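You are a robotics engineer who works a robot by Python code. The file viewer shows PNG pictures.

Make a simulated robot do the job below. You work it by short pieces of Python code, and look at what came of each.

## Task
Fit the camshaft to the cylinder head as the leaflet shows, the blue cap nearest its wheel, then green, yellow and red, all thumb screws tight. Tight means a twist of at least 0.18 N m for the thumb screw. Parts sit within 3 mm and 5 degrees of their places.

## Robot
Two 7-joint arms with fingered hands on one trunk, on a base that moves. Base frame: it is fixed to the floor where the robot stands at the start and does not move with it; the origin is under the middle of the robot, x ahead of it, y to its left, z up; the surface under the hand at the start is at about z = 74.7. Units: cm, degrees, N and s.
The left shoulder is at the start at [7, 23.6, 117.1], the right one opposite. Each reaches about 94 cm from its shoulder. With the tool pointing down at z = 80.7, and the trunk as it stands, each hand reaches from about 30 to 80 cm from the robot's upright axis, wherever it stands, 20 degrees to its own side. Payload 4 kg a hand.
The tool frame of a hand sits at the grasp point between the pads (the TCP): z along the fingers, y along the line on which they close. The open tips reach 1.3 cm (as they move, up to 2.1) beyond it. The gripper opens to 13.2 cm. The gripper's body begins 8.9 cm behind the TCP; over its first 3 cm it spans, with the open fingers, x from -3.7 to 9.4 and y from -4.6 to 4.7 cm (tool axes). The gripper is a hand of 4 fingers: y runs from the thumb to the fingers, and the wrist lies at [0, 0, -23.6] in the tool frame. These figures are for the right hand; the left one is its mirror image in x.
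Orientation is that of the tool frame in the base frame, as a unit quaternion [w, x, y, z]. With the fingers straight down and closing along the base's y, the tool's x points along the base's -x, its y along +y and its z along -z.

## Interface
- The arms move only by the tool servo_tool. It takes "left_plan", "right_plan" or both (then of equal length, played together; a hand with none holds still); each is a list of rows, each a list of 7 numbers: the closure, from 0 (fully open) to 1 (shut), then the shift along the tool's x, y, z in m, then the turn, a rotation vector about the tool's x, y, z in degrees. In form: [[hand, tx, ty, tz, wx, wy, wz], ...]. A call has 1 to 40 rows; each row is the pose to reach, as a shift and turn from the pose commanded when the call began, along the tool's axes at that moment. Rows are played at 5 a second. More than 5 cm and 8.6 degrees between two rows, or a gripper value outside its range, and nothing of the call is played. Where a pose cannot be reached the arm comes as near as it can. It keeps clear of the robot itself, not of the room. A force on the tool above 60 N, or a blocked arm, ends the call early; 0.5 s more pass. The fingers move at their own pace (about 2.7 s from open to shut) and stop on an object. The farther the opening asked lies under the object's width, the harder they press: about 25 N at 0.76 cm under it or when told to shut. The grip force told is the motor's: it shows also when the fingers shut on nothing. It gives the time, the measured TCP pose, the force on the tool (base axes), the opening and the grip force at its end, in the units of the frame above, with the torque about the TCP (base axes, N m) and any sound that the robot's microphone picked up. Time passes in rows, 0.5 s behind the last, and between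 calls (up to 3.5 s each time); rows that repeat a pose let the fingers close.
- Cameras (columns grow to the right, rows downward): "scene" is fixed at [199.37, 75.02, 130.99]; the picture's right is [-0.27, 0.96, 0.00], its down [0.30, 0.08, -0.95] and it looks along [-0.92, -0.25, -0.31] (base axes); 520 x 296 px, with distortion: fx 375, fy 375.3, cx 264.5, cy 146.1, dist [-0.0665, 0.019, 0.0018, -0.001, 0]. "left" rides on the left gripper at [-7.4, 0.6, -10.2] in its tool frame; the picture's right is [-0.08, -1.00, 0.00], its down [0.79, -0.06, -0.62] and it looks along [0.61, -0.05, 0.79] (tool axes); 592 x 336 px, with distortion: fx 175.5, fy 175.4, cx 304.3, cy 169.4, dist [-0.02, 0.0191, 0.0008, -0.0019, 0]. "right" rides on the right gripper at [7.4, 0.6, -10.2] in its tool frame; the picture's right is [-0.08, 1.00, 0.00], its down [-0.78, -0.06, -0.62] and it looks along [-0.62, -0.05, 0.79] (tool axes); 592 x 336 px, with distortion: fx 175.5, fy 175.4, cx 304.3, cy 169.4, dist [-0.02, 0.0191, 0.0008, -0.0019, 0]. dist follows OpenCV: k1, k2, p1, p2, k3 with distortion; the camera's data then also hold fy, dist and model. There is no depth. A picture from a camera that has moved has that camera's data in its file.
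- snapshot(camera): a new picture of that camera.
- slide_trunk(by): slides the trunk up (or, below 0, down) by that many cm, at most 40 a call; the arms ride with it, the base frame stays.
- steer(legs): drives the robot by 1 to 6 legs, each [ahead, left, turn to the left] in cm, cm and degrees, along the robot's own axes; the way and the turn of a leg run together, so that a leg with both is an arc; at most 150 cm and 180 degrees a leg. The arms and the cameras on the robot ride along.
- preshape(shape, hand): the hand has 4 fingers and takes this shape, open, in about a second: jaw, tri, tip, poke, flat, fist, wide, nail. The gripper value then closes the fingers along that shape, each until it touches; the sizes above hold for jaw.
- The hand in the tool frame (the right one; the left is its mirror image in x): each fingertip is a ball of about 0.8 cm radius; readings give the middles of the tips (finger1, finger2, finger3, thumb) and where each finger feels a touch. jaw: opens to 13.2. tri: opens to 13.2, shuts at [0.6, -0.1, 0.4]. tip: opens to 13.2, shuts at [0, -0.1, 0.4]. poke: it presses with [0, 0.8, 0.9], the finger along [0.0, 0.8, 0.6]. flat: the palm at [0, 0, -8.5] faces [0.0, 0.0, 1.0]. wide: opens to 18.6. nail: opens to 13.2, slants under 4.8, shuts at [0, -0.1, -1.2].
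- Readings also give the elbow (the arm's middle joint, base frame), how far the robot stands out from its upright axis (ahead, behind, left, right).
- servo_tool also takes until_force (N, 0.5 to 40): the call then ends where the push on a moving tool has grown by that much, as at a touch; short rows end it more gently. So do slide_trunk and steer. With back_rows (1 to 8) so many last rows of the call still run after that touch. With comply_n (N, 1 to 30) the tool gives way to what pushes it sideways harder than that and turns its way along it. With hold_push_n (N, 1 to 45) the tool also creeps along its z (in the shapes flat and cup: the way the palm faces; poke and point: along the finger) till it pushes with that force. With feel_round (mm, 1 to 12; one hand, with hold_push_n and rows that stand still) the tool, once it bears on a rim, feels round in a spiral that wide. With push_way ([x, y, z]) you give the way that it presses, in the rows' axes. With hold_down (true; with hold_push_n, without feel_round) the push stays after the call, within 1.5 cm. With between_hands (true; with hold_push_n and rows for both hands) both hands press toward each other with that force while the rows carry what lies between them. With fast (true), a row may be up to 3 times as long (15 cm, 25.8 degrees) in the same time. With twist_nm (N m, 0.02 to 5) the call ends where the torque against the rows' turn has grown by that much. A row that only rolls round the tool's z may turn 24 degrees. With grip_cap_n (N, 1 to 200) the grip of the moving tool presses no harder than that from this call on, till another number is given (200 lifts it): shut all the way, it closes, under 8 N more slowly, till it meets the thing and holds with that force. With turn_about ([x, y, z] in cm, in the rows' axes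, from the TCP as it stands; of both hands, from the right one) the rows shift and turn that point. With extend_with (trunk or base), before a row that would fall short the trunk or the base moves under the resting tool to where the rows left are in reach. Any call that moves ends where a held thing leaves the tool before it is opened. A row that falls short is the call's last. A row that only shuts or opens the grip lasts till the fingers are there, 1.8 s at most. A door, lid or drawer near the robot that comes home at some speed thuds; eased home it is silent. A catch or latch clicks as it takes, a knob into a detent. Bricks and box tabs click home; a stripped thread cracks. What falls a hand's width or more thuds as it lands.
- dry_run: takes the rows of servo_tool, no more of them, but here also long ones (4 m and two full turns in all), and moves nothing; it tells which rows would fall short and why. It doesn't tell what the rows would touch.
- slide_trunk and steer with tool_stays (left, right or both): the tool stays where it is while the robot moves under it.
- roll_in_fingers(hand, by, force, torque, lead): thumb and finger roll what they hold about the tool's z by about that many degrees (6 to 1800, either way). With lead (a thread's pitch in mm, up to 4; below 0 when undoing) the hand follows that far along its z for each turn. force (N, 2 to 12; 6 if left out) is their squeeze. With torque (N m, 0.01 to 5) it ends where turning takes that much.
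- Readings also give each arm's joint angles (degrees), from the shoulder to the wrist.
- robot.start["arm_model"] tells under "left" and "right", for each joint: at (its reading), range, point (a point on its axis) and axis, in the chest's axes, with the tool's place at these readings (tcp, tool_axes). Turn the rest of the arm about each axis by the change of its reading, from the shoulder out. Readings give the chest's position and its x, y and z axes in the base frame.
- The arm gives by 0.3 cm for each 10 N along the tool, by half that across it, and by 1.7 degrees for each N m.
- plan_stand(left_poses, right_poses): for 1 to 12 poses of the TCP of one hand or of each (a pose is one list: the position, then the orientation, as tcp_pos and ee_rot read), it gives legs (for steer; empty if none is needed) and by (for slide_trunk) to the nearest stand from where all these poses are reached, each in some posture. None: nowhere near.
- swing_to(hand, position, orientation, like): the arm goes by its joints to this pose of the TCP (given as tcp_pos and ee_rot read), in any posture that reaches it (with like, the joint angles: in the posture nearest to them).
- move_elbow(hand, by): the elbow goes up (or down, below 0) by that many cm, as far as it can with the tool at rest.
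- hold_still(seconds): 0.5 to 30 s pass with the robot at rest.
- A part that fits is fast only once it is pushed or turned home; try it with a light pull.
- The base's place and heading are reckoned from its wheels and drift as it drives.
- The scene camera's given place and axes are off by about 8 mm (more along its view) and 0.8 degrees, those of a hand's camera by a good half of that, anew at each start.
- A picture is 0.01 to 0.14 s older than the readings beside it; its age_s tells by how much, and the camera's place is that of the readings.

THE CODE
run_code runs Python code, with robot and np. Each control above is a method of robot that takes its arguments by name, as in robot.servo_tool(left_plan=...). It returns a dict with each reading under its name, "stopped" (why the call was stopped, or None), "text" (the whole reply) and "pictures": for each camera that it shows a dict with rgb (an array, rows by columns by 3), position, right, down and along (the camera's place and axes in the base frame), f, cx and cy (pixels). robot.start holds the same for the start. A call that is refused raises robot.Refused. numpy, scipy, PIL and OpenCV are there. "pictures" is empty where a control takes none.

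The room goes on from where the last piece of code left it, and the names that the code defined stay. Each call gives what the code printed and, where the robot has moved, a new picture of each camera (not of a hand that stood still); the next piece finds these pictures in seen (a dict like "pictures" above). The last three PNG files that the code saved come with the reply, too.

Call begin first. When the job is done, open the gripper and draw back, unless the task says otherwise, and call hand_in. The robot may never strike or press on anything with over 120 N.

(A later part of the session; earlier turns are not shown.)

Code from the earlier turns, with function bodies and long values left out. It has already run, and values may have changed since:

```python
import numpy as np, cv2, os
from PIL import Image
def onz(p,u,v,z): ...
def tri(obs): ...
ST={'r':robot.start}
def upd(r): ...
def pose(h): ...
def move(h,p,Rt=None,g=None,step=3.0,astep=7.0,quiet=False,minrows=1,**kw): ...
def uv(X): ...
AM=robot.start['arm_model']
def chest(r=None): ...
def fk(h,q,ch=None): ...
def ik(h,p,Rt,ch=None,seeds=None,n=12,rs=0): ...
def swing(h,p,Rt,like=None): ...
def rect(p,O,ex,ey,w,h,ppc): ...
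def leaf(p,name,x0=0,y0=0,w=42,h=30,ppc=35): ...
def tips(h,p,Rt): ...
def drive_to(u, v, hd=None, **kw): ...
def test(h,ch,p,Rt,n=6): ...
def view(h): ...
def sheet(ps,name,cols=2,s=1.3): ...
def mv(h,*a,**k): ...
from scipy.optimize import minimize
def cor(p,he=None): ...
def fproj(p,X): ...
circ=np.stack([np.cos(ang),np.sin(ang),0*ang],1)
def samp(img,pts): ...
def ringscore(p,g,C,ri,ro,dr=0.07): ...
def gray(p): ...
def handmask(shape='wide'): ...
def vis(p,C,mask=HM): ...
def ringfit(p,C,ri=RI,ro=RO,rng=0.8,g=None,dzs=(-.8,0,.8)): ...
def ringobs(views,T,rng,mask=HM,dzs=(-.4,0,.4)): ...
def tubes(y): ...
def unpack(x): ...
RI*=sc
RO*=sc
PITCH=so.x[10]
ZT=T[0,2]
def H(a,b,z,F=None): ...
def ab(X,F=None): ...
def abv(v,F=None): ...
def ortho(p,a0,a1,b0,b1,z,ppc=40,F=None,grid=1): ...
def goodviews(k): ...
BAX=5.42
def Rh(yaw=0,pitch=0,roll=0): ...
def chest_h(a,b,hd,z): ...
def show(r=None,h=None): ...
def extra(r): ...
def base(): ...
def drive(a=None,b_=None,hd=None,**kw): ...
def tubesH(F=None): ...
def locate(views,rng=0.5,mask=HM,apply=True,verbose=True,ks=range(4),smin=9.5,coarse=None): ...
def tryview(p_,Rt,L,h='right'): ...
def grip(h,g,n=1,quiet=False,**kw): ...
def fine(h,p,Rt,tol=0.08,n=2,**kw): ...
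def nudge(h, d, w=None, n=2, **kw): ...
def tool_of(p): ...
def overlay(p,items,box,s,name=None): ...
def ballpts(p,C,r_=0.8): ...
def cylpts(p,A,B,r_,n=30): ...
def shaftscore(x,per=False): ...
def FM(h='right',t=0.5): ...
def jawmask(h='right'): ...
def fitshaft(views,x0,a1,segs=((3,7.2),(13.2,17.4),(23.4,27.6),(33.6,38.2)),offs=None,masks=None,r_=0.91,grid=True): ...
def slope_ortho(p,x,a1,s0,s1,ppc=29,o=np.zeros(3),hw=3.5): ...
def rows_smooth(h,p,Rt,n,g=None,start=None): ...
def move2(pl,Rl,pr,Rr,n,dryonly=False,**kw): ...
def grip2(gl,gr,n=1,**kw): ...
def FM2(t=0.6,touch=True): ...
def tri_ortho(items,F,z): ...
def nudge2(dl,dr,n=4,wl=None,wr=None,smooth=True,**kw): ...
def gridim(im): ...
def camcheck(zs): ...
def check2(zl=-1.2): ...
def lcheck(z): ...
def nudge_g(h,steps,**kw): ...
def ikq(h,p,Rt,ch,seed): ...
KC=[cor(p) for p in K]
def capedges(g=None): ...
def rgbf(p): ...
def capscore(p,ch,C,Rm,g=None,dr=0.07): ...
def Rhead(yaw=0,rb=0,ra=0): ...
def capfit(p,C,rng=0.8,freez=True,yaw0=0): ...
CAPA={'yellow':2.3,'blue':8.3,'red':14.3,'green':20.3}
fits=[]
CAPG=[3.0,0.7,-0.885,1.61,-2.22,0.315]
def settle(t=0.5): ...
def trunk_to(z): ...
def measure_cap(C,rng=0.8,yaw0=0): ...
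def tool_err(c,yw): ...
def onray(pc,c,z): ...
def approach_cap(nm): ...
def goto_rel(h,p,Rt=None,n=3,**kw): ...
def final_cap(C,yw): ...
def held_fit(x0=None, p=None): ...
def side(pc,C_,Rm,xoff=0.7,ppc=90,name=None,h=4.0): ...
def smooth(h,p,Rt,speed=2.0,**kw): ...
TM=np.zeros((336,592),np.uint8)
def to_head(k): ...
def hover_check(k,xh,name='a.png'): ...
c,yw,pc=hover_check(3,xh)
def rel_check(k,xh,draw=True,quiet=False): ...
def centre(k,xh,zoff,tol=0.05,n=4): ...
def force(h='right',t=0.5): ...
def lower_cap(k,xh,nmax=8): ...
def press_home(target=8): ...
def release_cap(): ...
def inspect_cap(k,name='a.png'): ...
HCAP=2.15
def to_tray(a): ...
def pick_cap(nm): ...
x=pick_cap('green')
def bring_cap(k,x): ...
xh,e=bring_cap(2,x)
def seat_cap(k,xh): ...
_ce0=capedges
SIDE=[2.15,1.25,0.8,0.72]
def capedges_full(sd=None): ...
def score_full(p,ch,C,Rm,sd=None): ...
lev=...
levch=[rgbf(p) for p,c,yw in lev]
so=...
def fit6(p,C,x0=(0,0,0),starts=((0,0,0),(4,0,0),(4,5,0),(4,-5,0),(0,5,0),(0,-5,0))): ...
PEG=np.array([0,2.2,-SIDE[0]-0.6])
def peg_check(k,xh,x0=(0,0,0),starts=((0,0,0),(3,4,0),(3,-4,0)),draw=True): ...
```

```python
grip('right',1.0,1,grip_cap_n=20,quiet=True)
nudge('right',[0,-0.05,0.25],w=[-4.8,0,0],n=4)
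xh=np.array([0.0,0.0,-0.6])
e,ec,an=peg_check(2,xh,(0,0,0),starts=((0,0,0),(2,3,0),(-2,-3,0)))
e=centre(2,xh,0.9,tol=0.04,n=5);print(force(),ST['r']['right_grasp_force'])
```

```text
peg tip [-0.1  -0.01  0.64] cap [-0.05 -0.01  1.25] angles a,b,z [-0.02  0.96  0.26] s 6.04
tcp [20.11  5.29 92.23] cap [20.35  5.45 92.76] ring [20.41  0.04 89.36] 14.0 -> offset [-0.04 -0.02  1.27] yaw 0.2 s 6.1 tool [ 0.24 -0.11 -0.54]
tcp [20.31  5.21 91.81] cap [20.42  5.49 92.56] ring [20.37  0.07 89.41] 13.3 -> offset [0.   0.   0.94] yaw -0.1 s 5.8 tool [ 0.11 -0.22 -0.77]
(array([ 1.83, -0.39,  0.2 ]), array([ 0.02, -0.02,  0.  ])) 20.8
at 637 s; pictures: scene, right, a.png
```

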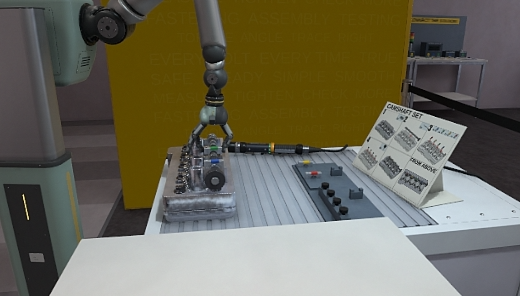

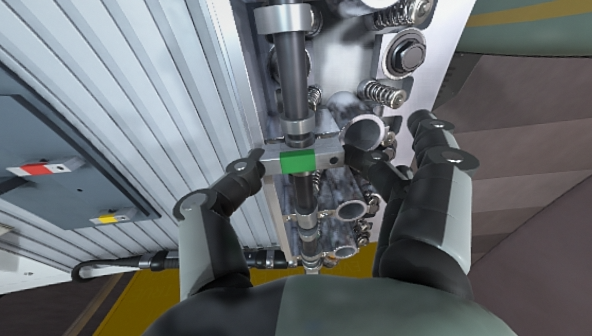

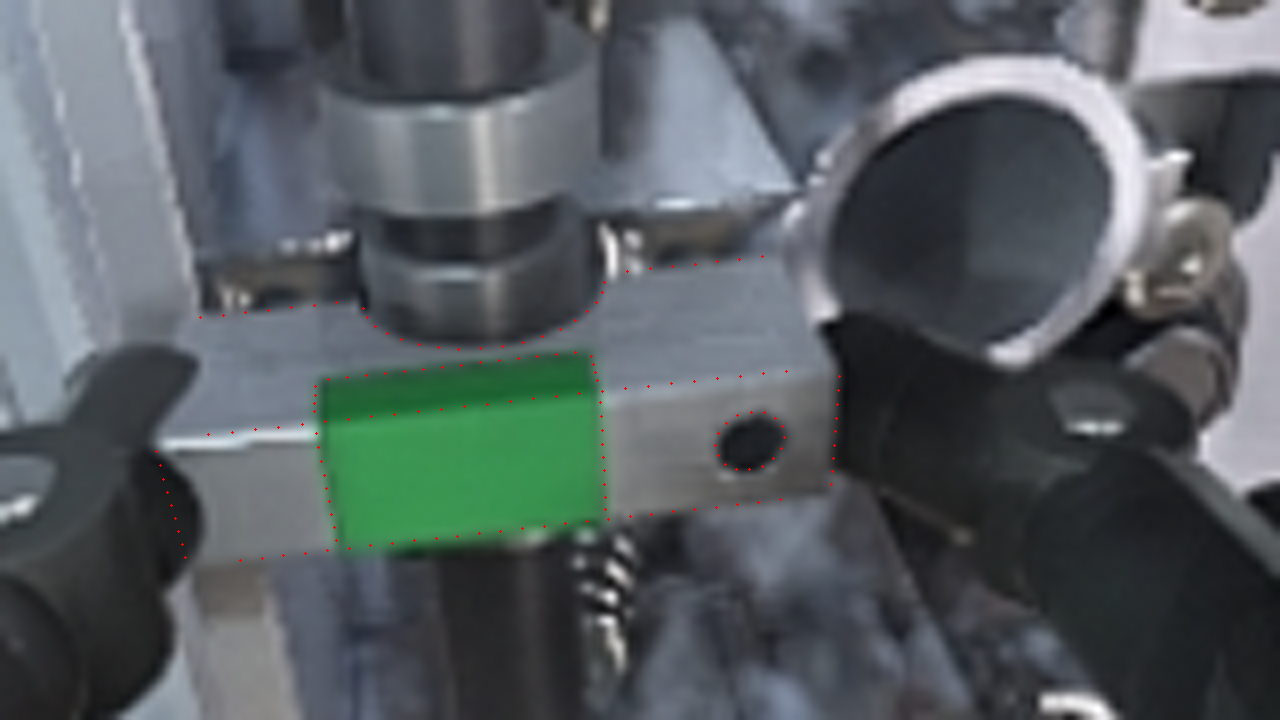

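```python
def lower_cap(k,xh,nmax=14,bias=(0.02,0)):
    tries=0
    for i in range(nmax):
        e,yw=rel_check(k,xh,draw=False,quiet=True);f,m=force(t=0.8)
        print('off',e,round(yw,1),'F',f,'M',m,'w',ST['r']['right_gripper_width'])
        d=np.array([bias[0]-e[0],bias[1]-e[1]])
        if e[2]>0.28 and f[2]>1.9:
            tries+=1
            if tries>3: break
            nudge('right',[0,0,0.22],n=2);e,yw=rel_check(k,xh,draw=False,quiet=True);d=np.array([bias[0]-e[0],bias[1]-e[1]]);nudge('right',[d[0],d[1],0],n=2);continue
        if f[2]>3: break
        if 0.55<e[2]<1.0 and np.abs(d).max()>0.06: nudge('right',[d[0]*.8,d[1]*.8,0],n=2)
        else:
            g=0.5 if e[2]>0.6 else 0.25
            nudge('right',[d[0]*g,d[1]*g,-0.25 if e[2]>.95 or e[2]<.45 else -0.2],n=3)
    return e,f
out=seat_cap(2,xh)
```

```text
off [0.02 0.02 0.96] -0.1 F [-1.17 -0.29 -0.8 ] M [ 0.01  0.   -0.02] w 5.11
off [0.12 0.11 0.75] 0.2 F [ 0.05  0.31 -1.2 ] M [ 0.01 -0.03 -0.01] w 5.11
off [-0.13  0.01  0.7 ] 0.2 F [-0.22  0.23  0.  ] M [-0.03  0.01 -0.03] w 5.11
off [-0.13  0.02  0.68] 0.2 F [ 0.89 -0.24  0.  ] M [-0.02  0.01 -0.02] w 5.11
off [0.22 0.04 0.9 ] 0.1 F [-1.03  0.2   0.3 ] M [ 0.08 -0.01  0.03] w 5.11
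off [0.03 0.02 0.65] 0.3 F [-0.12  0.85 -0.3 ] M [-0.01 -0.03  0.02] w 5.11
off [0.03 0.   0.52] 0.5 F [-0.55  1.98 -0.2 ] M [ 0.05 -0.05  0.03] w 5.1
off [ 0.01 -0.03  0.2 ] 0.4 F [ 0.8  -0.19  0.  ] M [ 0.01 -0.03  0.  ] w 5.1
off [-0.01  0.03  0.1 ] 0.5 F [ 0.81  0.48 -0.2 ] M [ 0.03 -0.01  0.  ] w 5.1
off [0.02 0.02 0.09] 0.1 F [-1.65  2.89  7.9 ] M [0.12 0.01 0.01] w 5.1
press [-1.58  1.73  6.5 ] [0.14 0.01 0.01] [20.3   5.24 90.89]
  >> right_touch: [-, [-0.03, 2.67, 0.45], -, [-0.08, -3.35, 0.43]]
released [-0.1  -0.62 -0.1 ] 7.24
cap 2 [20.33  5.42 91.45] ring [20.3   0.   89.29] -> rel [ 0.03 -0.01  2.16] yaw 0.2 9.2 20.5 cam [ 21.69   3.52 106.14]
at 666 s; pictures: scene, right, a.png
```

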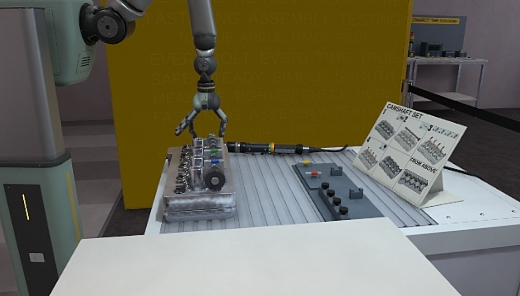

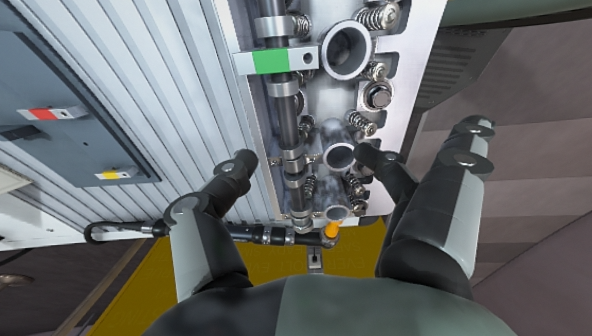

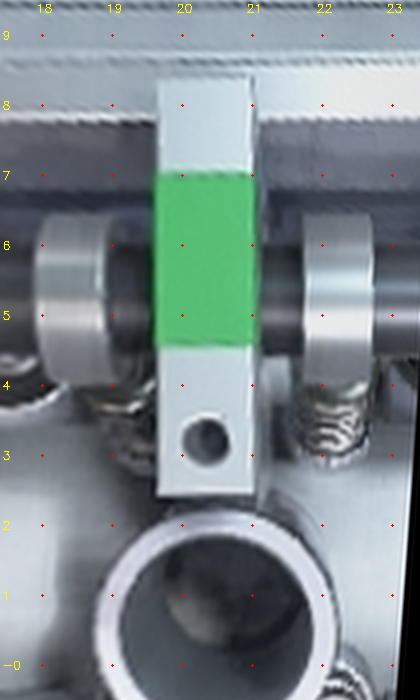

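```python
def pick_cap(nm):
    grip('right',0.42,2,quiet=True)
    to_tray(CAPA[nm])
    C,yw=approach_cap(nm);C=final_cap(C,yw)
    r=grip('right',1.0,1,grip_cap_n=18);f,m=force();print('closed F',f)
    r=nudge('right',[0,0,1.6],n=8,until_force=12)
    if r['stopped']: show(r,'right');raise RuntimeError('stuck')
    r=nudge('right',[0,0,3],n=3);settle();x,s,pc,(C_,Rm)=held_fit();print('held',x,s,ST['r']['right_gripper_width'])
    return x
x=pick_cap('yellow')
if 5.0<ST['r']['right_gripper_width']<6.1 and abs(x[0])<0.4 and -0.8<x[2]<0.1:
    xh,e=bring_cap(1,x)
```

```text
t 676.9 stopped None
  right ab [ 2.05 42.05 83.23] z [-0.  0. -1.] y [ 0.01 -1.   -0.  ] F [ 0.22 -0.    0.7 ] M [ 0.01 -0.03  0.01] w 7.56 g 0.0 J [-34, 115, -44, 46, -19, 63, -9]
yellow [ 2.36 42.13 79.25] -0.0 7.4 tcp [ 2.07 42.07 83.23]
yellow [ 2.35 42.2  79.21] 0.1 7.6 tcp [ 2.51 42.17 81.94]
yellow [ 2.35 42.22 79.07] 0.2 6.9 tcp [ 2.02 42.   80.53]
cap [ 2.52 42.18 79.16] -0.2 err [-0.18 -0.13  0.  ]
cap [ 2.42 42.1  79.1 ] -0.3 err [ 0.1  -0.23 -0.09]
cap [ 2.44 42.19 79.08] 0.1 err [ 0.05  0.27 -0.09]
g 1.0 w 5.39 f 17.7 [[2.27, 8.23, 0.2], [0.04, 3.34, 0.51], [-2.34, 8.3, 0.22], [-0.01, -3.71, 0.25]]
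  >> right_touch: [-, [0.02, 2.93, 0.54], -, [-0.02, -3.15, 0.22]]
closed F [-0.31  0.05 -1.  ]
held [-0.03 -0.07 -0.55 -2.62  3.75  1.46] 6.631687839395576 5.39
rings [(0, 1, 18), (1, 1, 20)] px 0.01 cost 0.3 shift at mid [-0.11  0.07] dth -0.0
tcp [10.22  5.5  92.95] cap [10.16  5.49 93.38] ring [10.35 -0.11 89.47] 15.7 -> offset [-0.15  0.2   1.82] yaw -0.4 s 7.0 tool [-0.05  0.01 -0.43]
tcp [10.33  5.43 92.22] cap [10.19  5.41 92.63] ring [10.31 -0.1  89.26] 13.8 -> offset [-0.13  0.07  1.18] yaw -0.5 s 6.8 tool [-0.14  0.02 -0.41]
tcp [10.33  5.36 92.38] cap [10.33  5.5  92.79] ring [10.36  0.04 89.45] 13.7 -> offset [0.01 0.06 1.26] yaw -0.0 s 6.9 tool [ 0.   -0.14 -0.41]
t 709.2 stopped None
  right ab [10.33  5.36 92.38] z [ 0.   -0.01 -1.  ] y [ 0.01 -1.    0.01] F [0.28 0.53 0.3 ] M [-0.   -0.01 -0.04] w 5.38 g 18.1 J [8, 129, -82, 133, -15, -2, -4]
  >> right_touch: [-, [0.03, 2.9, 0.54], -, [0.0, -3.09, 0.28]]
tcp [10.33  5.36 92.37] cap [10.33  5.5  92.78] ring [10.36  0.04 89.44] 13.3 -> offset [0.   0.05 1.25] yaw -0.0 s 6.7 tool [ 0.   -0.14 -0.41]
at 710 s; pictures: scene, right, left, a.png
```

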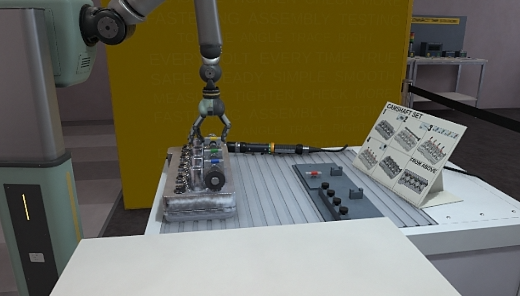

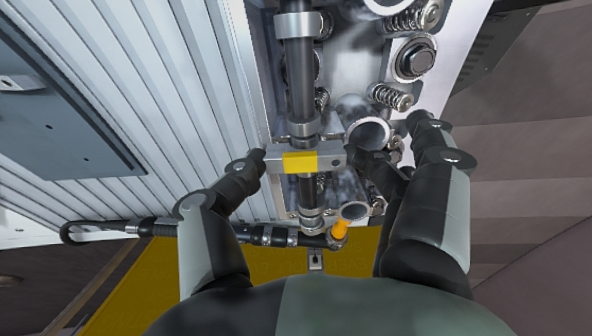

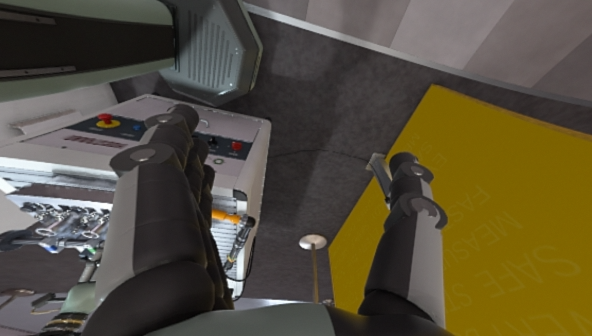

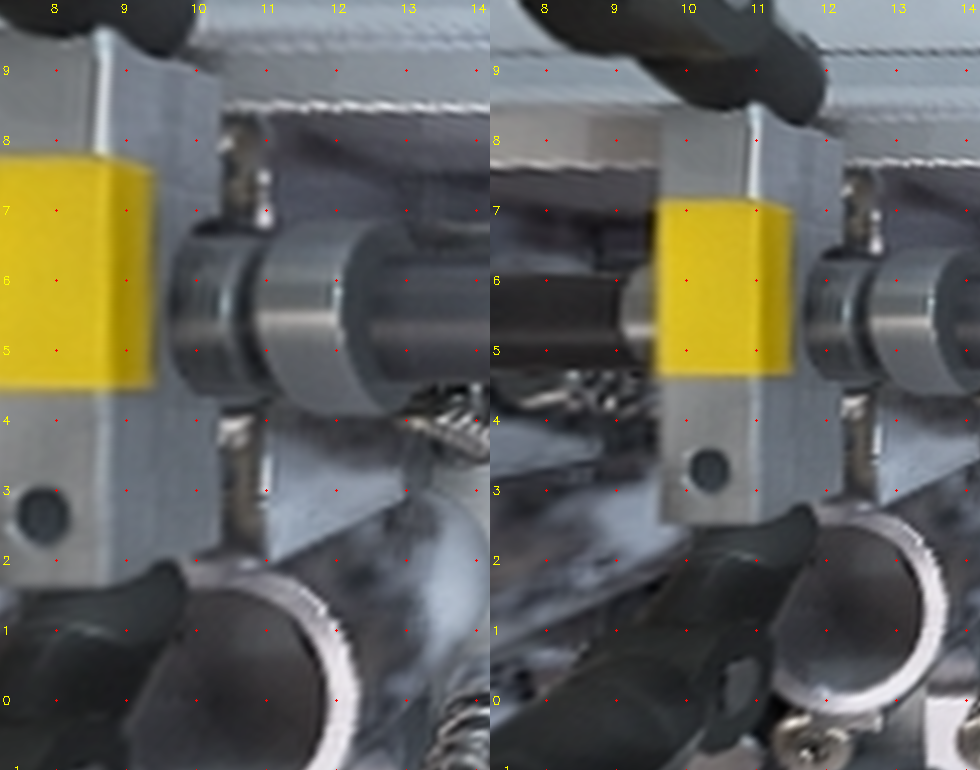

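```python
out=seat_cap(1,xh)
print(out)
```

```text
off [0.   0.05 1.24] -0.0 F [-0.19 -0.8  -0.1 ] M [-0.02  0.01  0.02] w 5.38
off [0.06 0.02 0.91] 0.1 F [-0.4   0.32 -1.3 ] M [ 0.02 -0.03 -0.05] w 5.38
off [-0.03 -0.06  0.88] -0.1 F [ 0.2  -1.12 -0.5 ] M [-0.03 -0.03 -0.01] w 5.38
off [-0.03 -0.03  0.55] -0.2 F [-0.52  1.17 -0.8 ] M [ 0.02  0.01 -0.02] w 5.38
off [-0.09 -0.    0.29] -0.1 F [-0.33 -1.07 -0.6 ] M [-0.01  0.   -0.01] w 5.36
off [0.07 0.04 0.21] -0.1 F [-0.75  0.73 -1.  ] M [0.01 0.04 0.01] w 5.36
off [0.09 0.01 0.07] 0.2 F [-3.35  0.51  1.5 ] M [0.02 0.04 0.04] w 5.36
off [ 0.02 -0.04 -0.07] 0.4 F [-1.55  0.92  7.5 ] M [ 0.09 -0.    0.05] w 5.36
press [-2.46  0.04  8.5 ] [ 0.08 -0.02  0.06] [10.44  5.35 91.09]
  >> right_touch: [-, [0.02, 2.95, 0.51], -, [-0.03, -3.07, 0.31]]
released [-0.92  1.04  0.2 ] 7.23
cap 1 [10.3   5.38 91.48] ring [10.26 -0.02 89.29] -> rel [ 0.04 -0.02  2.2 ] yaw 0.6 9.5 20.1 cam [ 11.51   3.68 106.04]
({'position': array([ 79.13,  22.18, 105.36]), 'right': array([ 0.39, -0.92, -0.  ]), 'down': array([-0.72, -0.31,  0.62]), 'along': array([-0.57, -0.24, -0.78]), 'f': 175.5, 'cx': 304.3, 'cy': 169.4, 'fy': 175.4, 'dist': array([-0.02,  0.02,  0.  , -0.  ,  0.  ]), 'model': 'radial', 'age_s': 0.066, 'rgb': array([[[ 88, 102, 116],
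        [ 91, 105, 121],
        [ 89, 104, 121],
        ...,
        [112, 103, 106],
        [111, 102, 104],
        [113, 103, 105]],

       [[ 76,  89, 102],
        [ 89, 103, 118],
        [ 92, 107, 122],
        ...,
        [112, 103, 106],
        [111, 102, 105],
        [114, 104, 106]],

       [[ 59,  69,  81],
        [ 77,  89, 102],
        [ 87, 102, 116],
        ...,
        [114, 105, 107],
        [113, 104, 106],
        [116, 107, 109]],

       ...,

       [[ 56,  50,  54],
        [ 57,  51,  55],
        [ 61,  54,  57],
        ...,
        [ 95,  83,  85],
        [ 93,  82,  84],
        [ 93,  83,  85]],

       [[ 58,  52,  56],
        [ 59,  52,  57],
        [ 61,  54,  58],
        ...,
        [ 95,  84,  86],
        [ 94,  83,  85],
        [ 94,  84,  86]],

       [[ 59,  53,  56],
        [ 61,  54,  59],
        [ 64,  58,  62],
        ...,
        [ 95,  84,  86],
        [ 93,  83,  84],
        [ 93,  83,  85]]], shape=(336, 592, 3), dtype=uint8), 'tcp': array([72.2 , 19.27, 95.35]), 'q': [-0.002, 0.971, 0.239, -0.002], 'hand': 'right'}, array([[[125, 134, 144],
        [127, 136, 146],
        [129, 139, 149],
        ...,
        [115, 128, 138],
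        [105, 118, 128],
        [100, 113, 123]],

       [[119, 128, 138],
        [118, 128, 138],
        [120, 130, 140],
        ...,
        [102, 115, 126],
        [ 88, 102, 112],
        [ 84,  97, 107]],

       [[116, 126, 136],
        [116, 125, 136],
        [116, 126, 136],
        ...,
        [ 96, 109, 120],
        [ 83,  96, 107],
        [ 76,  89, 100]],

       ...,

       [[108, 114, 124],
        [107, 113, 123],
        [107, 112, 123],
        ...,
        [  0,   0,   0],
        [  0,   0,   0],
        [  0,   0,   0]],

       [[104, 109, 119],
        [104, 109, 119],
        [103, 109, 119],
        ...,
        [  0,   0,   0],
        [  0,   0,   0],
        [  0,   0,   0]],

       [[100, 106, 116],
        [ 99, 105, 115],
        [ 99, 104, 114],
        ...,
        [  0,   0,   0],
        [  0,   0,   0],
        [  0,   0,   0]]], shape=(700, 420, 3), dtype=uint8))
at 734 s; pictures: scene, right, a.png
```

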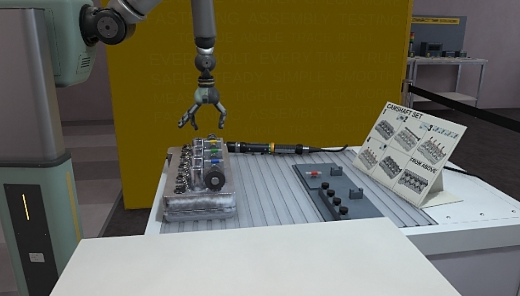

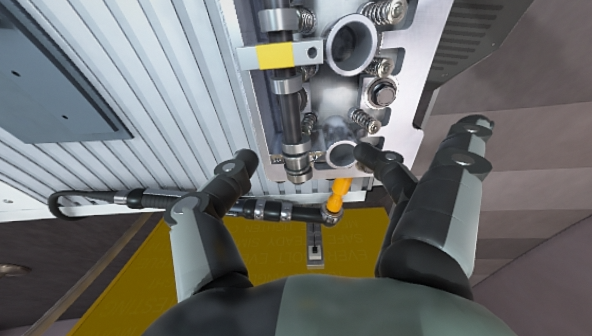

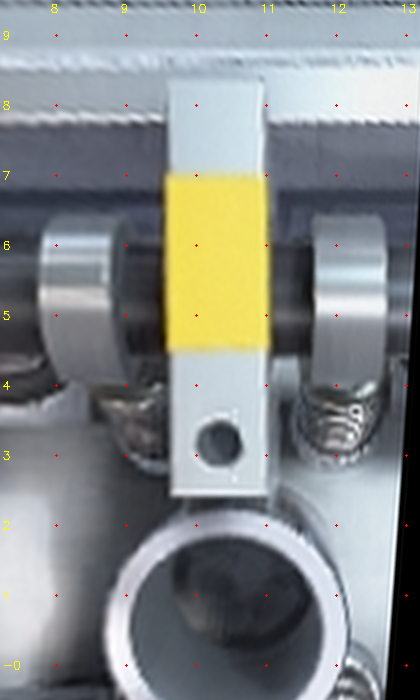

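```python
x=pick_cap('red')
print(x if not isinstance(x,(tuple,dict)) else type(x))
show(ST['r'],'right')
```

```text
t 745.3 stopped None
  right ab [14.41 42.11 83.45] z [ 0.  0. -1.] y [ 0. -1. -0.] F [-0.69 -1.11 -0.3 ] M [-0.01  0.02 -0.01] w 7.54 g 0.1 J [-12, 112, -69, 48, -17, 63, -18]
red [14.54 42.09 78.98] 0.1 7.3 tcp [14.39 42.13 83.42]
red [14.35 42.09 79.08] -0.1 7.3 tcp [14.52 42.07 82.09]
red [14.47 42.06 79.09] -0.1 7.0 tcp [14.39 41.9  80.47]
cap [14.45 42.07 78.92] -0.3 err [-0.05 -0.12  0.04]
cap [14.57 42.   79.11] -0.2 err [ 0.24 -0.07  0.08]
cap [14.48 42.   79.08] -0.1 err [-0.3   0.01  0.23]
g 1.0 w 5.43 f 17.8 [[2.28, 9.11, -0.36], [0.02, 3.37, 0.49], [-2.29, 9.31, -0.58], [0.0, -3.76, 0.33]]
  >> right_touch: [-, [-0.01, 2.88, 0.51], -, [0.0, -3.11, 0.31]]
closed F [-0.08  0.27  0.  ]
held [ 0.24 -0.07 -0.28  0.5   3.65  0.09] 6.75328409967217 5.43
[ 0.24 -0.07 -0.28  0.5   3.65  0.09]
t 759.4 stopped None
  right ab [14.25 41.72 83.54] z [ 0. -0. -1.] y [-0.01 -1.    0.  ] F [-0.99 -0.16 -0.4 ] M [ 0.    0.02 -0.02] w 5.43 g 17.9 J [-11, 113, -70, 49, -18, 63, -17]
  >> right_touch: [-, [-0.03, 2.94, 0.46], -, [0.01, -3.1, 0.28]]
at 759 s; pictures: scene, right, left
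```

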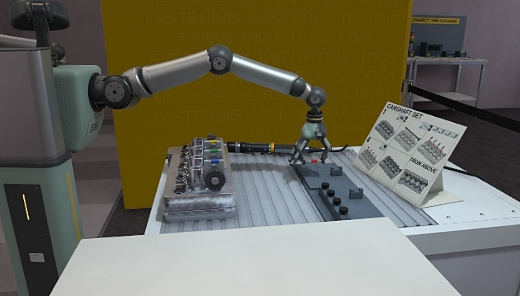

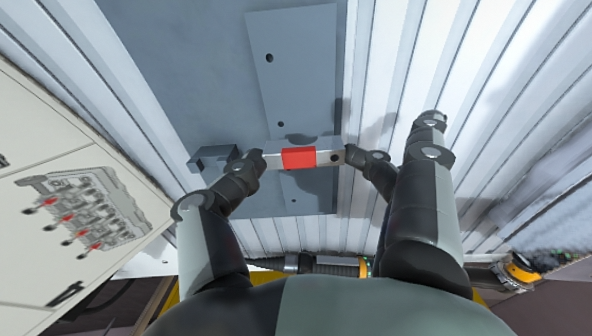

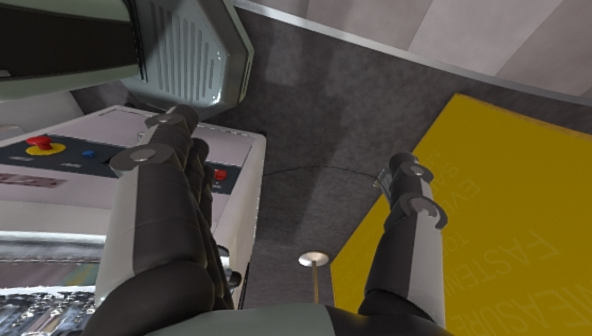

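```python
xh,e=bring_cap(0,x)
print(xh,e)
show(ST['r'],'right')
```

```text
rings [(0, 0, 17), (1, 0, 19)] px 0.04 cost 3.3 shift at mid [ 0.01 -0.06] dth 0.0
tcp [-0.33  5.35 93.04] cap [-0.04  5.46 93.18] ring [ 0.05  0.03 89.34] 15.5 -> offset [-0.05 -0.01  1.74] yaw 0.5 s 6.7 tool [ 0.29 -0.1  -0.14]
tcp [-0.14  5.31 92.59] cap [ 0.    5.22 92.84] ring [ 0.06 -0.14 89.56] 14.7 -> offset [ 0.   -0.03  1.23] yaw 0.3 s 6.6 tool [ 0.14  0.09 -0.25]
t 776.0 stopped None
  right ab [-0.14  5.31 92.59] z [-0. -0. -1.] y [-0. -1.  0.] F [ 0.52 -0.72  0.3 ] M [-0.02  0.01 -0.03] w 5.39 g 17.6 J [1, 123, -56, 130, -28, -1, 12]
  >> right_touch: [-, [0.03, 2.91, 0.52], -, [-0.01, -3.12, 0.21]]
tcp [-0.15  5.31 92.6 ] cap [-0.01  5.22 92.85] ring [ 0.06 -0.14 89.58] 14.6 -> offset [-0.01 -0.02  1.23] yaw 0.3 s 6.6 tool [ 0.14  0.09 -0.25]
[ 0.24 -0.07 -0.27] [-0.01 -0.02  1.23]
t 776.5 stopped None
  right ab [-0.15  5.31 92.6 ] z [-0. -0. -1.] y [-0. -1.  0.] F [-0.05 -0.09 -0.7 ] M [ 0.01 -0.02  0.  ] w 5.39 g 18.0 J [1, 123, -56, 130, -28, -1, 12]
  >> right_touch: [-, [0.04, 2.9, 0.53], -, [-0.02, -3.12, 0.22]]
at 776 s; pictures: scene, right, left, a.png
```

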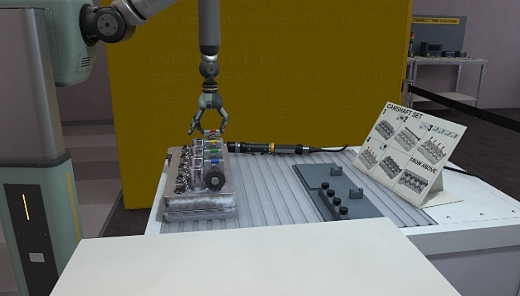

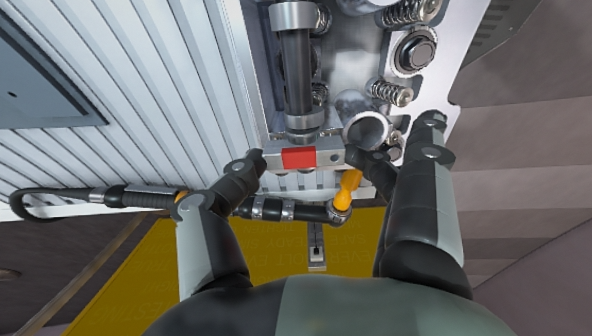

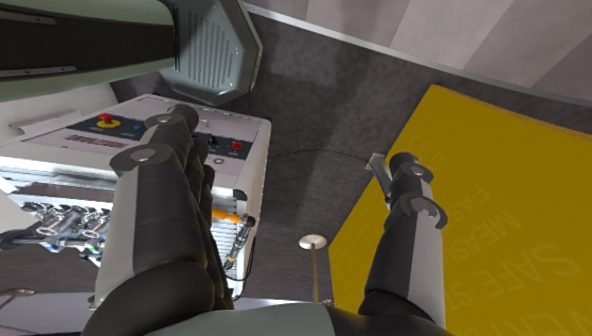

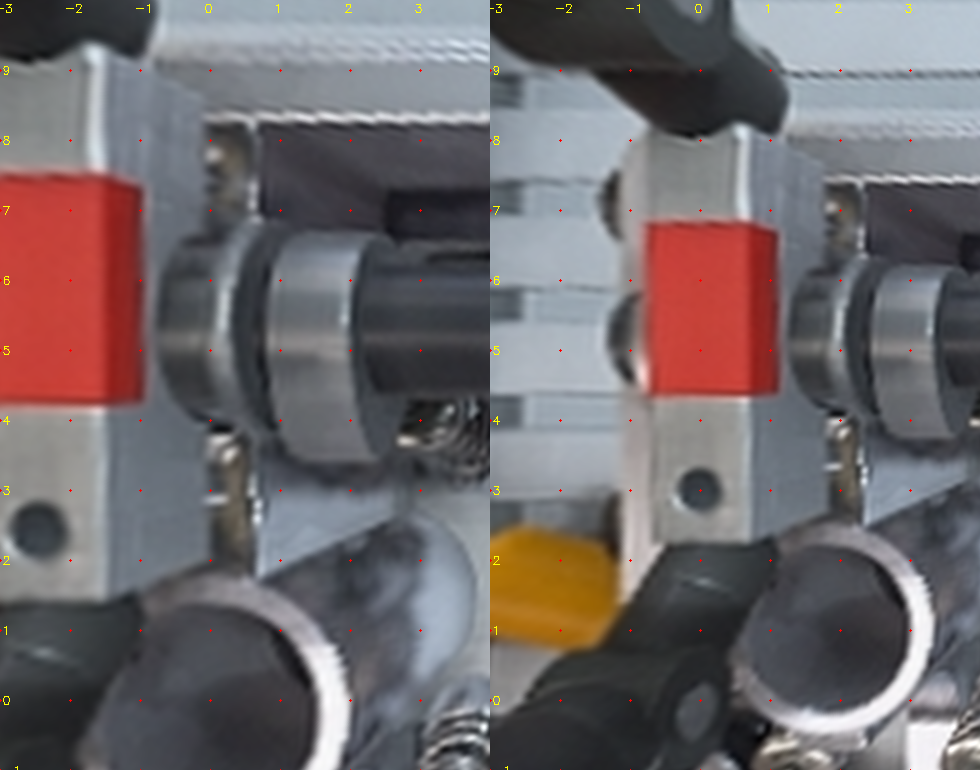

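```python
import inspect
for i in range(2):
    peg_check(0,xh)
print(held_fit()[:2])
```

```text
peg tip [-0.07  0.03  0.69] cap [-0.02 -0.01  1.27] angles a,b,z [ 0.84  1.41 -0.23] s 6.43
peg tip [-0.09  0.02  0.67] cap [-0.03 -0.03  1.24] angles a,b,z [ 0.93  1.47 -0.24] s 6.25
(array([ 0.09,  0.1 , -0.2 ,  0.92,  5.33,  0.04]), np.float64(6.798886187565646))
at 778 s; pictures: scene, a.png
```

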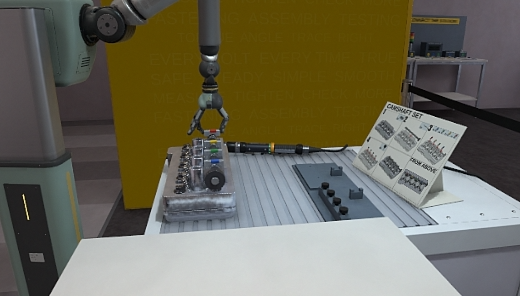

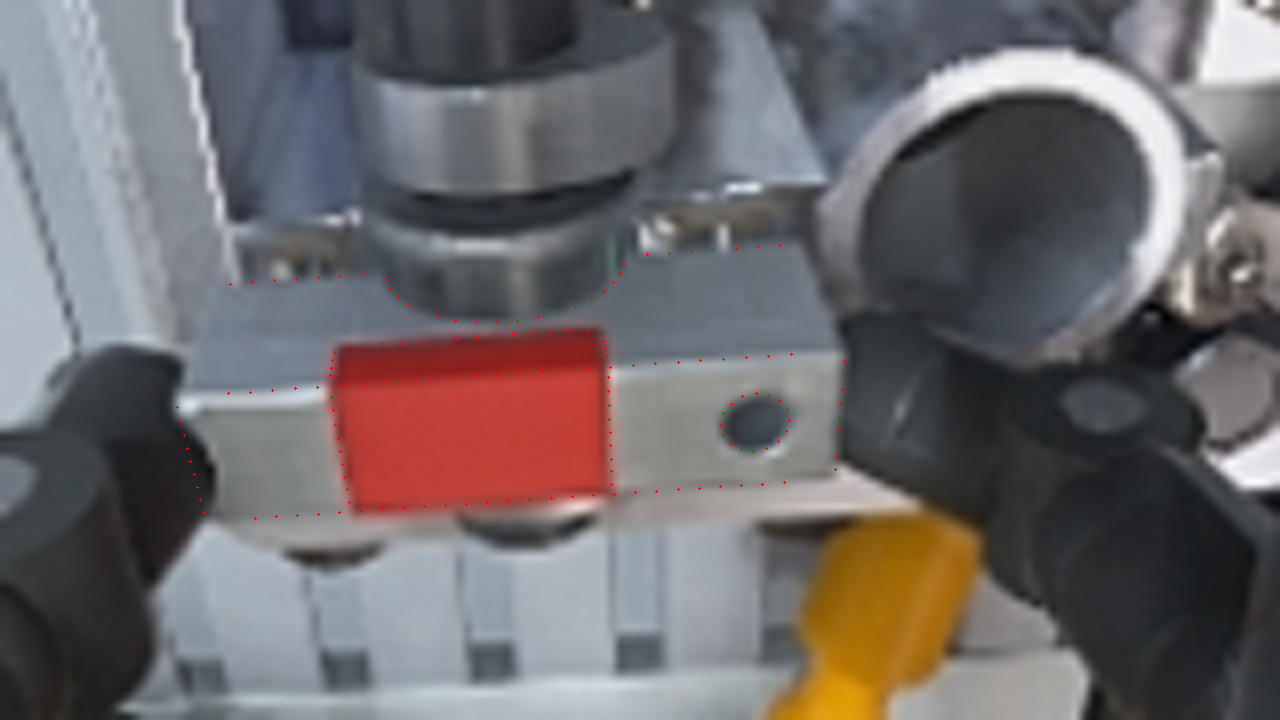

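```python
e,f=lower_cap(0,xh,bias=(0.05,-0.01))
if e[2]<0.12 and abs(e[0])<0.25 and abs(e[1])<0.25:
    press_home();release_cap();_=inspect_cap(0)
else:
    print('NOT SEATED');extra(ST['r']);peg_check(0,xh)
```

```text
off [ 0.  -0.   1.3] 0.3 F [ 0.44 -0.23  0.4 ] M [-0.01 -0.04 -0.04] w 5.39
off [-0.02 -0.09  0.8 ] 0.3 F [-0.36 -0.26 -1.6 ] M [-0.04 -0.   -0.05] w 5.39
off [-0.02 -0.07  0.85] 0.3 F [ 0.63  0.12 -0.4 ] M [0.02 0.01 0.  ] w 5.39
off [-0.02 -0.07  0.83] 0.3 F [ 0.17 -0.32  0.  ] M [ 0.03 -0.01 -0.02] w 5.39
off [0.08 0.   0.95] 0.3 F [ 0.13  0.04 -0.6 ] M [-0.   -0.01  0.01] w 5.39
off [ 0.15 -0.04  0.78] -0.2 F [-1.68 -1.49  1.7 ] M [-0.07  0.   -0.03] w 5.4
off [-0.03  0.07  0.68] 0.2 F [ 1.47 -0.2  -0.1 ] M [-0.01  0.    0.  ] w 5.4
off [ 0.03 -0.08  0.75] 0.4 F [ 0.17 -0.54 -1.1 ] M [ 0.04 -0.02  0.02] w 5.4
off [ 0.03 -0.07  0.82] 0.5 F [-0.62  0.32 -0.3 ] M [0.02 0.01 0.01] w 5.4
off [0.07 0.05 0.64] 0.2 F [-1.09 -0.79  0.7 ] M [ 0.   -0.01 -0.02] w 5.4
off [0.07 0.01 0.49] 0.2 F [-1.26 -0.69 -1.1 ] M [ 0.03  0.01 -0.05] w 5.4
off [ 0.03 -0.06  0.29] 0.4 F [-2.05  0.62 -0.1 ] M [ 0.    0.02 -0.01] w 5.4
off [ 0.04 -0.04  0.12] 0.4 F [-2.36  0.44  1.7 ] M [-0.    0.01 -0.02] w 5.4
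off [-0.02 -0.05 -0.01] -0.1 F [-2.04 -1.75  7.3 ] M [-0.07  0.02 -0.07] w 5.4
press [-2.39 -1.34  7.2 ] [-0.07  0.02  0.  ] [-0.1   5.32 91.29]
  >> right_touch: [-, [0.04, 2.92, 0.54], -, [0.02, -3.07, 0.36]]
released [-0.03  0.81 -0.5 ] 7.19
cap 0 [ 0.    5.28 91.57] ring [-0.   -0.13 89.38] -> rel [ 0.   -0.01  2.19] yaw 0.3 8.8 19.2 cam [  1.22   3.46 106.27]
at 813 s; pictures: scene, right, a.png
```

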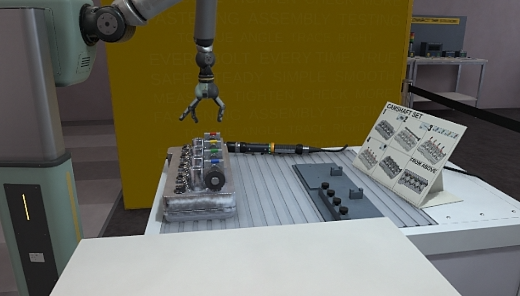

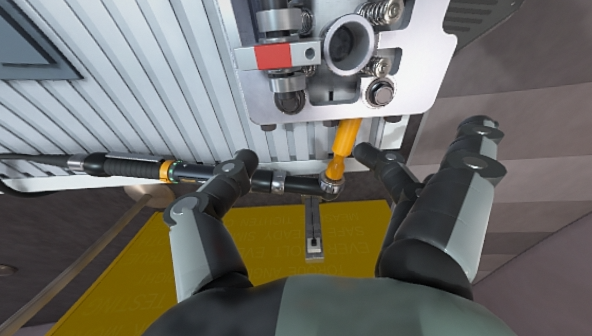

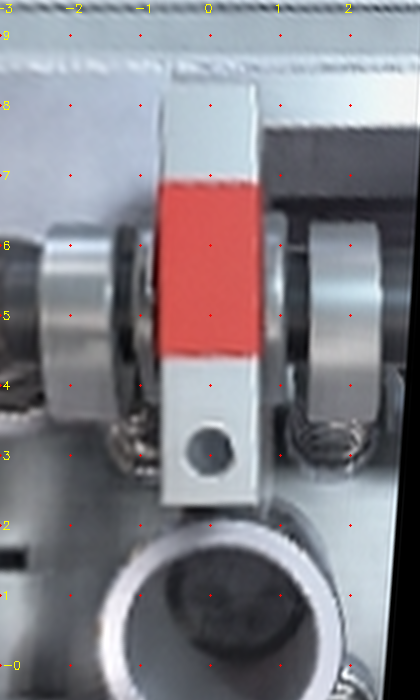

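```python
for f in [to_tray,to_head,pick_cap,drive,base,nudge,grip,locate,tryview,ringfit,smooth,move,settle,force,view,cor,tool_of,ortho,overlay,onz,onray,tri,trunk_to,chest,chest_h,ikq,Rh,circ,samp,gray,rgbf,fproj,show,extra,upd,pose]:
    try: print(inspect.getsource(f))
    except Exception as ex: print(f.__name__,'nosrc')
print(base(),chest())
```

```text
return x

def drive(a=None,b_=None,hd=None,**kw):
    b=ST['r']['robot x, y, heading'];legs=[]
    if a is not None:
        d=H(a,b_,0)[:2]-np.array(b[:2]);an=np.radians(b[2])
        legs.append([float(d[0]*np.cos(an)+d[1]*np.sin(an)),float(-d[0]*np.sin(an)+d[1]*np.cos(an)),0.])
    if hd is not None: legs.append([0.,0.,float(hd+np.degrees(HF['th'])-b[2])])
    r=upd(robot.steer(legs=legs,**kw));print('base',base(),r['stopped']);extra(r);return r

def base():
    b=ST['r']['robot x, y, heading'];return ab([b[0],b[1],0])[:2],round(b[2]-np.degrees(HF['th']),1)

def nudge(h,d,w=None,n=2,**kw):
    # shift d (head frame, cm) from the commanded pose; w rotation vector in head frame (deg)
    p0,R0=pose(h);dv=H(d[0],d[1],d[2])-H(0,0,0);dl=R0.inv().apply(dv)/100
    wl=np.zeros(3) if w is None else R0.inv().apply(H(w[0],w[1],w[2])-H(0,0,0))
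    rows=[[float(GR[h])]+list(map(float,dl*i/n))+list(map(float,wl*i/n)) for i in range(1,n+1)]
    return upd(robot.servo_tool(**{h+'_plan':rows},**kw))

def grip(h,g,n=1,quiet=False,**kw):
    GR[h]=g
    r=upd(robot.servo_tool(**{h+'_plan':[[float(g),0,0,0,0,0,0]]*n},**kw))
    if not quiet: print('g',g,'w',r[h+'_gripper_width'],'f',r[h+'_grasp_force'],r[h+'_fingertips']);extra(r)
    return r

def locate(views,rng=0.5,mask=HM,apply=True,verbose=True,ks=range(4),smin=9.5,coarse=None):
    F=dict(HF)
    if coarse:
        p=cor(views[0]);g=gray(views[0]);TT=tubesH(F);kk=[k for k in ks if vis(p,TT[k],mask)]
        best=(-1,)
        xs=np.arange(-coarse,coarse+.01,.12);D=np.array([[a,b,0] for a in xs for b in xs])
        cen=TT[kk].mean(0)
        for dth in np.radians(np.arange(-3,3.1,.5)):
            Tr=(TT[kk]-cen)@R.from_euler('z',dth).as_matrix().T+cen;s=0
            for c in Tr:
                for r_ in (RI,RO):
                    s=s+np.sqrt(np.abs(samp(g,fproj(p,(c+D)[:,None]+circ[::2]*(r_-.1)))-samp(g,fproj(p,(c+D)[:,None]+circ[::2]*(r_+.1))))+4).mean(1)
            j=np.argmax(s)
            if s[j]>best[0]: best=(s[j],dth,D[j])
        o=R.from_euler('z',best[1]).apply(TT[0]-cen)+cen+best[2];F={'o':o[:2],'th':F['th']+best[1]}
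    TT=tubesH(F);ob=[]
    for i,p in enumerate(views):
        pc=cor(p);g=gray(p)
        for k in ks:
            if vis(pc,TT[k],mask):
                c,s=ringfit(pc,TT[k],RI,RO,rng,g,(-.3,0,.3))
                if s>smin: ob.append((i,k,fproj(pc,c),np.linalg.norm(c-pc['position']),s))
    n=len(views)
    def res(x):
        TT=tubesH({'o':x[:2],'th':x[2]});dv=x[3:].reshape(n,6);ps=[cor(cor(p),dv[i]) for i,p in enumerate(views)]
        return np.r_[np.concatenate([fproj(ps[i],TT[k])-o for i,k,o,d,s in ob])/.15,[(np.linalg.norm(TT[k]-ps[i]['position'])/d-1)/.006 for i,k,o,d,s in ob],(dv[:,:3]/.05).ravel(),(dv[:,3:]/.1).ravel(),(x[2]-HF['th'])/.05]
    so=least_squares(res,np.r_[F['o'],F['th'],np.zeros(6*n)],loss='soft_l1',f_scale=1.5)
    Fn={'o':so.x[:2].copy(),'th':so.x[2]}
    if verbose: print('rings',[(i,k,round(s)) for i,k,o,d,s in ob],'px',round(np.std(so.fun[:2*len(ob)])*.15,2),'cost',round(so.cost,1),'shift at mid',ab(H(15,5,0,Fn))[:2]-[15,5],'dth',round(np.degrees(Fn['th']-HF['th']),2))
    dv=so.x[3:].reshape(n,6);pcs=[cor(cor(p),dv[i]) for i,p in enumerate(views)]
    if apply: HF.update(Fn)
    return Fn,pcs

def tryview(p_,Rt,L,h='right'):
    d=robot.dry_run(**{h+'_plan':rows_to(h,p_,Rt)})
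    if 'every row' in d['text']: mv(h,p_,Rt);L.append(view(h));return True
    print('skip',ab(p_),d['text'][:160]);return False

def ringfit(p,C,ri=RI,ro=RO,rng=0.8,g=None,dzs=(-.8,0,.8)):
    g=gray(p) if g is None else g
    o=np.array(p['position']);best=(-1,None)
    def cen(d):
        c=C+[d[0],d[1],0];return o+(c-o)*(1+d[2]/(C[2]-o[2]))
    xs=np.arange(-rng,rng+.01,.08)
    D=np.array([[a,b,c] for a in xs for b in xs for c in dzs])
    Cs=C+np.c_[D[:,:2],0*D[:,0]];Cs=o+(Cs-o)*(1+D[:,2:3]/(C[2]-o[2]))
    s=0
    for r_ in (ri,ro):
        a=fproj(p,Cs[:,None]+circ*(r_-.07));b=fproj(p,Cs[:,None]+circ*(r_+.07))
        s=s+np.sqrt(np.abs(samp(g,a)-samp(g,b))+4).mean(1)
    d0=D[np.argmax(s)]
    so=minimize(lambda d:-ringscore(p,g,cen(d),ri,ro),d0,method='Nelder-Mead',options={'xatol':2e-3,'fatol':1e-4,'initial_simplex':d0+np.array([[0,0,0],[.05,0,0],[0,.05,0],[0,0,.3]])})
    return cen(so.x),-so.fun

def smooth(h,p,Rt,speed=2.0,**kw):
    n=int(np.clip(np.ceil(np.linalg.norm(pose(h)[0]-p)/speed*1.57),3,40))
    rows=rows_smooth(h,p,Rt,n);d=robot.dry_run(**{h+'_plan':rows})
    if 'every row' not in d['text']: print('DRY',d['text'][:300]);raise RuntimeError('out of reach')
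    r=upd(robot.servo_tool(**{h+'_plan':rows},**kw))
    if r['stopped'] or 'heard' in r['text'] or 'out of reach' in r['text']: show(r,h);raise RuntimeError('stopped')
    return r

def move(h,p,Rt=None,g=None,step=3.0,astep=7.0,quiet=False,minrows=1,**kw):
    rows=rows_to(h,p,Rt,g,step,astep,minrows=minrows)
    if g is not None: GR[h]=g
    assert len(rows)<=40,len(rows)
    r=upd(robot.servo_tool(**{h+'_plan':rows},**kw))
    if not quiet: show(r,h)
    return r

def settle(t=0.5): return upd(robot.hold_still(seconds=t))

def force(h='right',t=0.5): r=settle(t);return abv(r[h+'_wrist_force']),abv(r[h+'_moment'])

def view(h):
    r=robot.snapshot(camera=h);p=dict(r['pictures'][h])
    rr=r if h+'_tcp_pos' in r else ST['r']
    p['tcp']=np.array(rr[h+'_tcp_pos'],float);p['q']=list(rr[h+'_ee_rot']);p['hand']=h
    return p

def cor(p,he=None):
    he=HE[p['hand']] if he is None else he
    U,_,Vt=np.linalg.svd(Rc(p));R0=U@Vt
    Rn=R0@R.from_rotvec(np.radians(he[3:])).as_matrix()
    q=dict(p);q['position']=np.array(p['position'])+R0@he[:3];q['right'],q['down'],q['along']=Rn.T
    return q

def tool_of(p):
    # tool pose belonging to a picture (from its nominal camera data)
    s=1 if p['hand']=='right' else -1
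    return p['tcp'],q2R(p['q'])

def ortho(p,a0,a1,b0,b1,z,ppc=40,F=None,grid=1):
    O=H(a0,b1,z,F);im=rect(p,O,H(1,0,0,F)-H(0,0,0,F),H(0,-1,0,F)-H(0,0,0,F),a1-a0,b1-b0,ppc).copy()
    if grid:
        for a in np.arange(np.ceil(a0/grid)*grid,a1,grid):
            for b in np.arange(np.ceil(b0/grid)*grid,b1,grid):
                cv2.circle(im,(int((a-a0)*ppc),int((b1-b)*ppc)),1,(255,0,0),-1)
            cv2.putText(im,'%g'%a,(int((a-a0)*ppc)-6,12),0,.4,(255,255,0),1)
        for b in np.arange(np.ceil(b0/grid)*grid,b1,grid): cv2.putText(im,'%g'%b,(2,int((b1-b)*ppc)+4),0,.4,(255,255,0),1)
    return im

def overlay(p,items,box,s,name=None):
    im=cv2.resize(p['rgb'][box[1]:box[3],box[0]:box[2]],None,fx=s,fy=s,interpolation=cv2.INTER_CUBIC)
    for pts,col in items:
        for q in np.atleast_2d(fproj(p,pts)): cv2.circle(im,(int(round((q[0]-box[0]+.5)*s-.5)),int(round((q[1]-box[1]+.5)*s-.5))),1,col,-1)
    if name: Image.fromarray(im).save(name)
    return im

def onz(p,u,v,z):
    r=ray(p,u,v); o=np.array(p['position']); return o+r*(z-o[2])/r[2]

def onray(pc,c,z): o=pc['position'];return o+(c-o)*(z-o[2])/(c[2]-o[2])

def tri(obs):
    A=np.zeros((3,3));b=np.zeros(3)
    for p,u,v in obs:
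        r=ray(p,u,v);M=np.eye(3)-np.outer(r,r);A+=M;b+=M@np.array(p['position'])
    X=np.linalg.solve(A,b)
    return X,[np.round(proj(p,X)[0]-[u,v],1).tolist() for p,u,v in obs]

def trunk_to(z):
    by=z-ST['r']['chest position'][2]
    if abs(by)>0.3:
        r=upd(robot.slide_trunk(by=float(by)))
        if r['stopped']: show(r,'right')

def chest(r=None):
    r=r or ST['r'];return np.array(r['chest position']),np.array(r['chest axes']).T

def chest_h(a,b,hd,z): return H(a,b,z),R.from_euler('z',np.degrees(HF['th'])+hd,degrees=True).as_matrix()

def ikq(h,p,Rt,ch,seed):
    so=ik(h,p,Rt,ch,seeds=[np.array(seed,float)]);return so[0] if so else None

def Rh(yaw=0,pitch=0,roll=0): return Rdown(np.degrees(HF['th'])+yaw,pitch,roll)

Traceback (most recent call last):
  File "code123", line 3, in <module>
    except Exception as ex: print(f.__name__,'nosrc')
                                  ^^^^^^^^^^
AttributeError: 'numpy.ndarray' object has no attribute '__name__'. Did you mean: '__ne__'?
at 813 s; pictures: none, as the robot has not moved
```

```python
print(base(),chest(),circ.shape)
```

```text
(array([ 13.03, -49.42]), np.float64(-189.8)) (array([104.65, -23.71, 132.05]), array([[-0.95,  0.31, -0.01],
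       [-0.31, -0.95,  0.  ],
       [-0.  ,  0.  ,  1.  ]])) (72, 3)
at 813 s; pictures: none, as the robot has not moved
```

```python
print(ST['r']['stands out'])
sc=seen['scene'] if 'scene' in seen else robot.snapshot(camera='scene')['pictures']['scene']
for uv_ in [(85,238),(45,295),(397,229)]:
    for z in (93,85):
        print(uv_,z,ab(onz(sc,*uv_,z)))
Image.fromarray(cv2.resize(sc['rgb'],None,fx=3,fy=3,interpolation=cv2.INTER_CUBIC)).save('a.png')
J=ST['r']['right_joint angles'];print(J)
for ba in (30,36,40):
    print('base a',ba)
    off=ab(chest()[0])[:2]-base()[0]
    for a in (29.2,35.2,41.2,47.2):
        ch=chest_h(ba+off[0],-49.4+off[1],170,110)
        so=ikq('right',H(a,42.15,80),Rh(180),ch,[-10,110,-57,45,-36,58,-28])
        print('  pick',a,None if so is None else (round(so[0]),np.round(so[1]).astype(int).tolist()))
    for k in range(4):
        ch=chest_h(ba+off[0],-49.4+off[1],170,132)
        so=ikq('right',H(k*PITCH,3.2,94),Rh(180),ch,[10,130,-90,132,-10,0,-10])
        print('  place',k,None if so is None else (round(so[0]),np.round(so[1]).astype(int).tolist()))
print(AM['right']['range'])
```

```text
[55.3, 28.8, 50.4, 62.3]
(85, 238) 93 [ 75.8  -25.68  93.  ]
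(85, 238) 85 [ 61.77 -29.97  85.  ]
(45, 295) 93 [ 91.53 -27.95  93.  ]
(45, 295) 85 [ 80.81 -32.72  85.  ]
(397, 229) 93 [85.02 33.63 93.  ]
(397, 229) 85 [72.93 41.82 85.  ]
[-2.0, 121.7, -38.7, 129.7, -39.7, 2.5, 20.4]
base a 30
  pick 29.2 (39, [-19, 108, -56, 45, -30, 60, -26])
  pick 35.2 (40, [-5, 106, -70, 42, -31, 61, -32])
  pick 41.2 (35, [10, 104, -89, 37, -27, 64, -34])
  pick 47.2 (1, [-45, 85, -41, 3, -31, 82, -44])
  place 0 (27, [-34, 116, 2, 117, -50, 5, 27])
  place 1 (15, [3, 112, -38, 129, -50, -2, 20])
  place 2 (8, [31, 121, -74, 136, -45, -6, 7])
  place 3 (6, [10, 133, -89, 138, -11, -4, -8])
base a 36
  pick 29.2 (34, [-32, 111, -45, 46, -23, 60, -15])
  pick 35.2 (39, [-19, 108, -56, 45, -30, 60, -26])
  pick 41.2 (40, [-5, 106, -70, 42, -31, 61, -32])
  pick 47.2 (35, [10, 104, -89, 37, -27, 64, -34])
  place 0 (19, [-47, 124, 13, 108, -47, 11, 30])
  place 1 (22, [-20, 112, -11, 122, -52, 2, 24])
  place 2 (12, [18, 115, -55, 132, -48, -4, 15])
  place 3 (7, [34, 127, -84, 137, -39, -6, 0])
base a 40
  pick 29.2 (25, [-41, 113, -39, 45, -16, 61, -6])
  pick 35.2 (37, [-28, 110, -48, 46, -26, 60, -19])
  pick 41.2 (40, [-14, 107, -60, 44, -30, 60, -28])
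  pick 47.2 (38, [0, 105, -76, 40, -30, 62, -34])
  place 0 (13, [-53, 129, 18, 101, -46, 15, 31])
  place 1 (27, [-34, 116, 2, 117, -50, 5, 27])
  place 2 (15, [4, 112, -39, 129, -50, -2, 20])
  place 3 (8, [32, 122, -75, 136, -44, -6, 6])
[[-66.0, 170.0], [-23.0, 147.0], [-147.0, 147.0], [2.0, 144.0], [-84.0, 84.0], [-115.0, 115.0], [-172.0, 172.0]]
at 813 s; pictures: a.png
```

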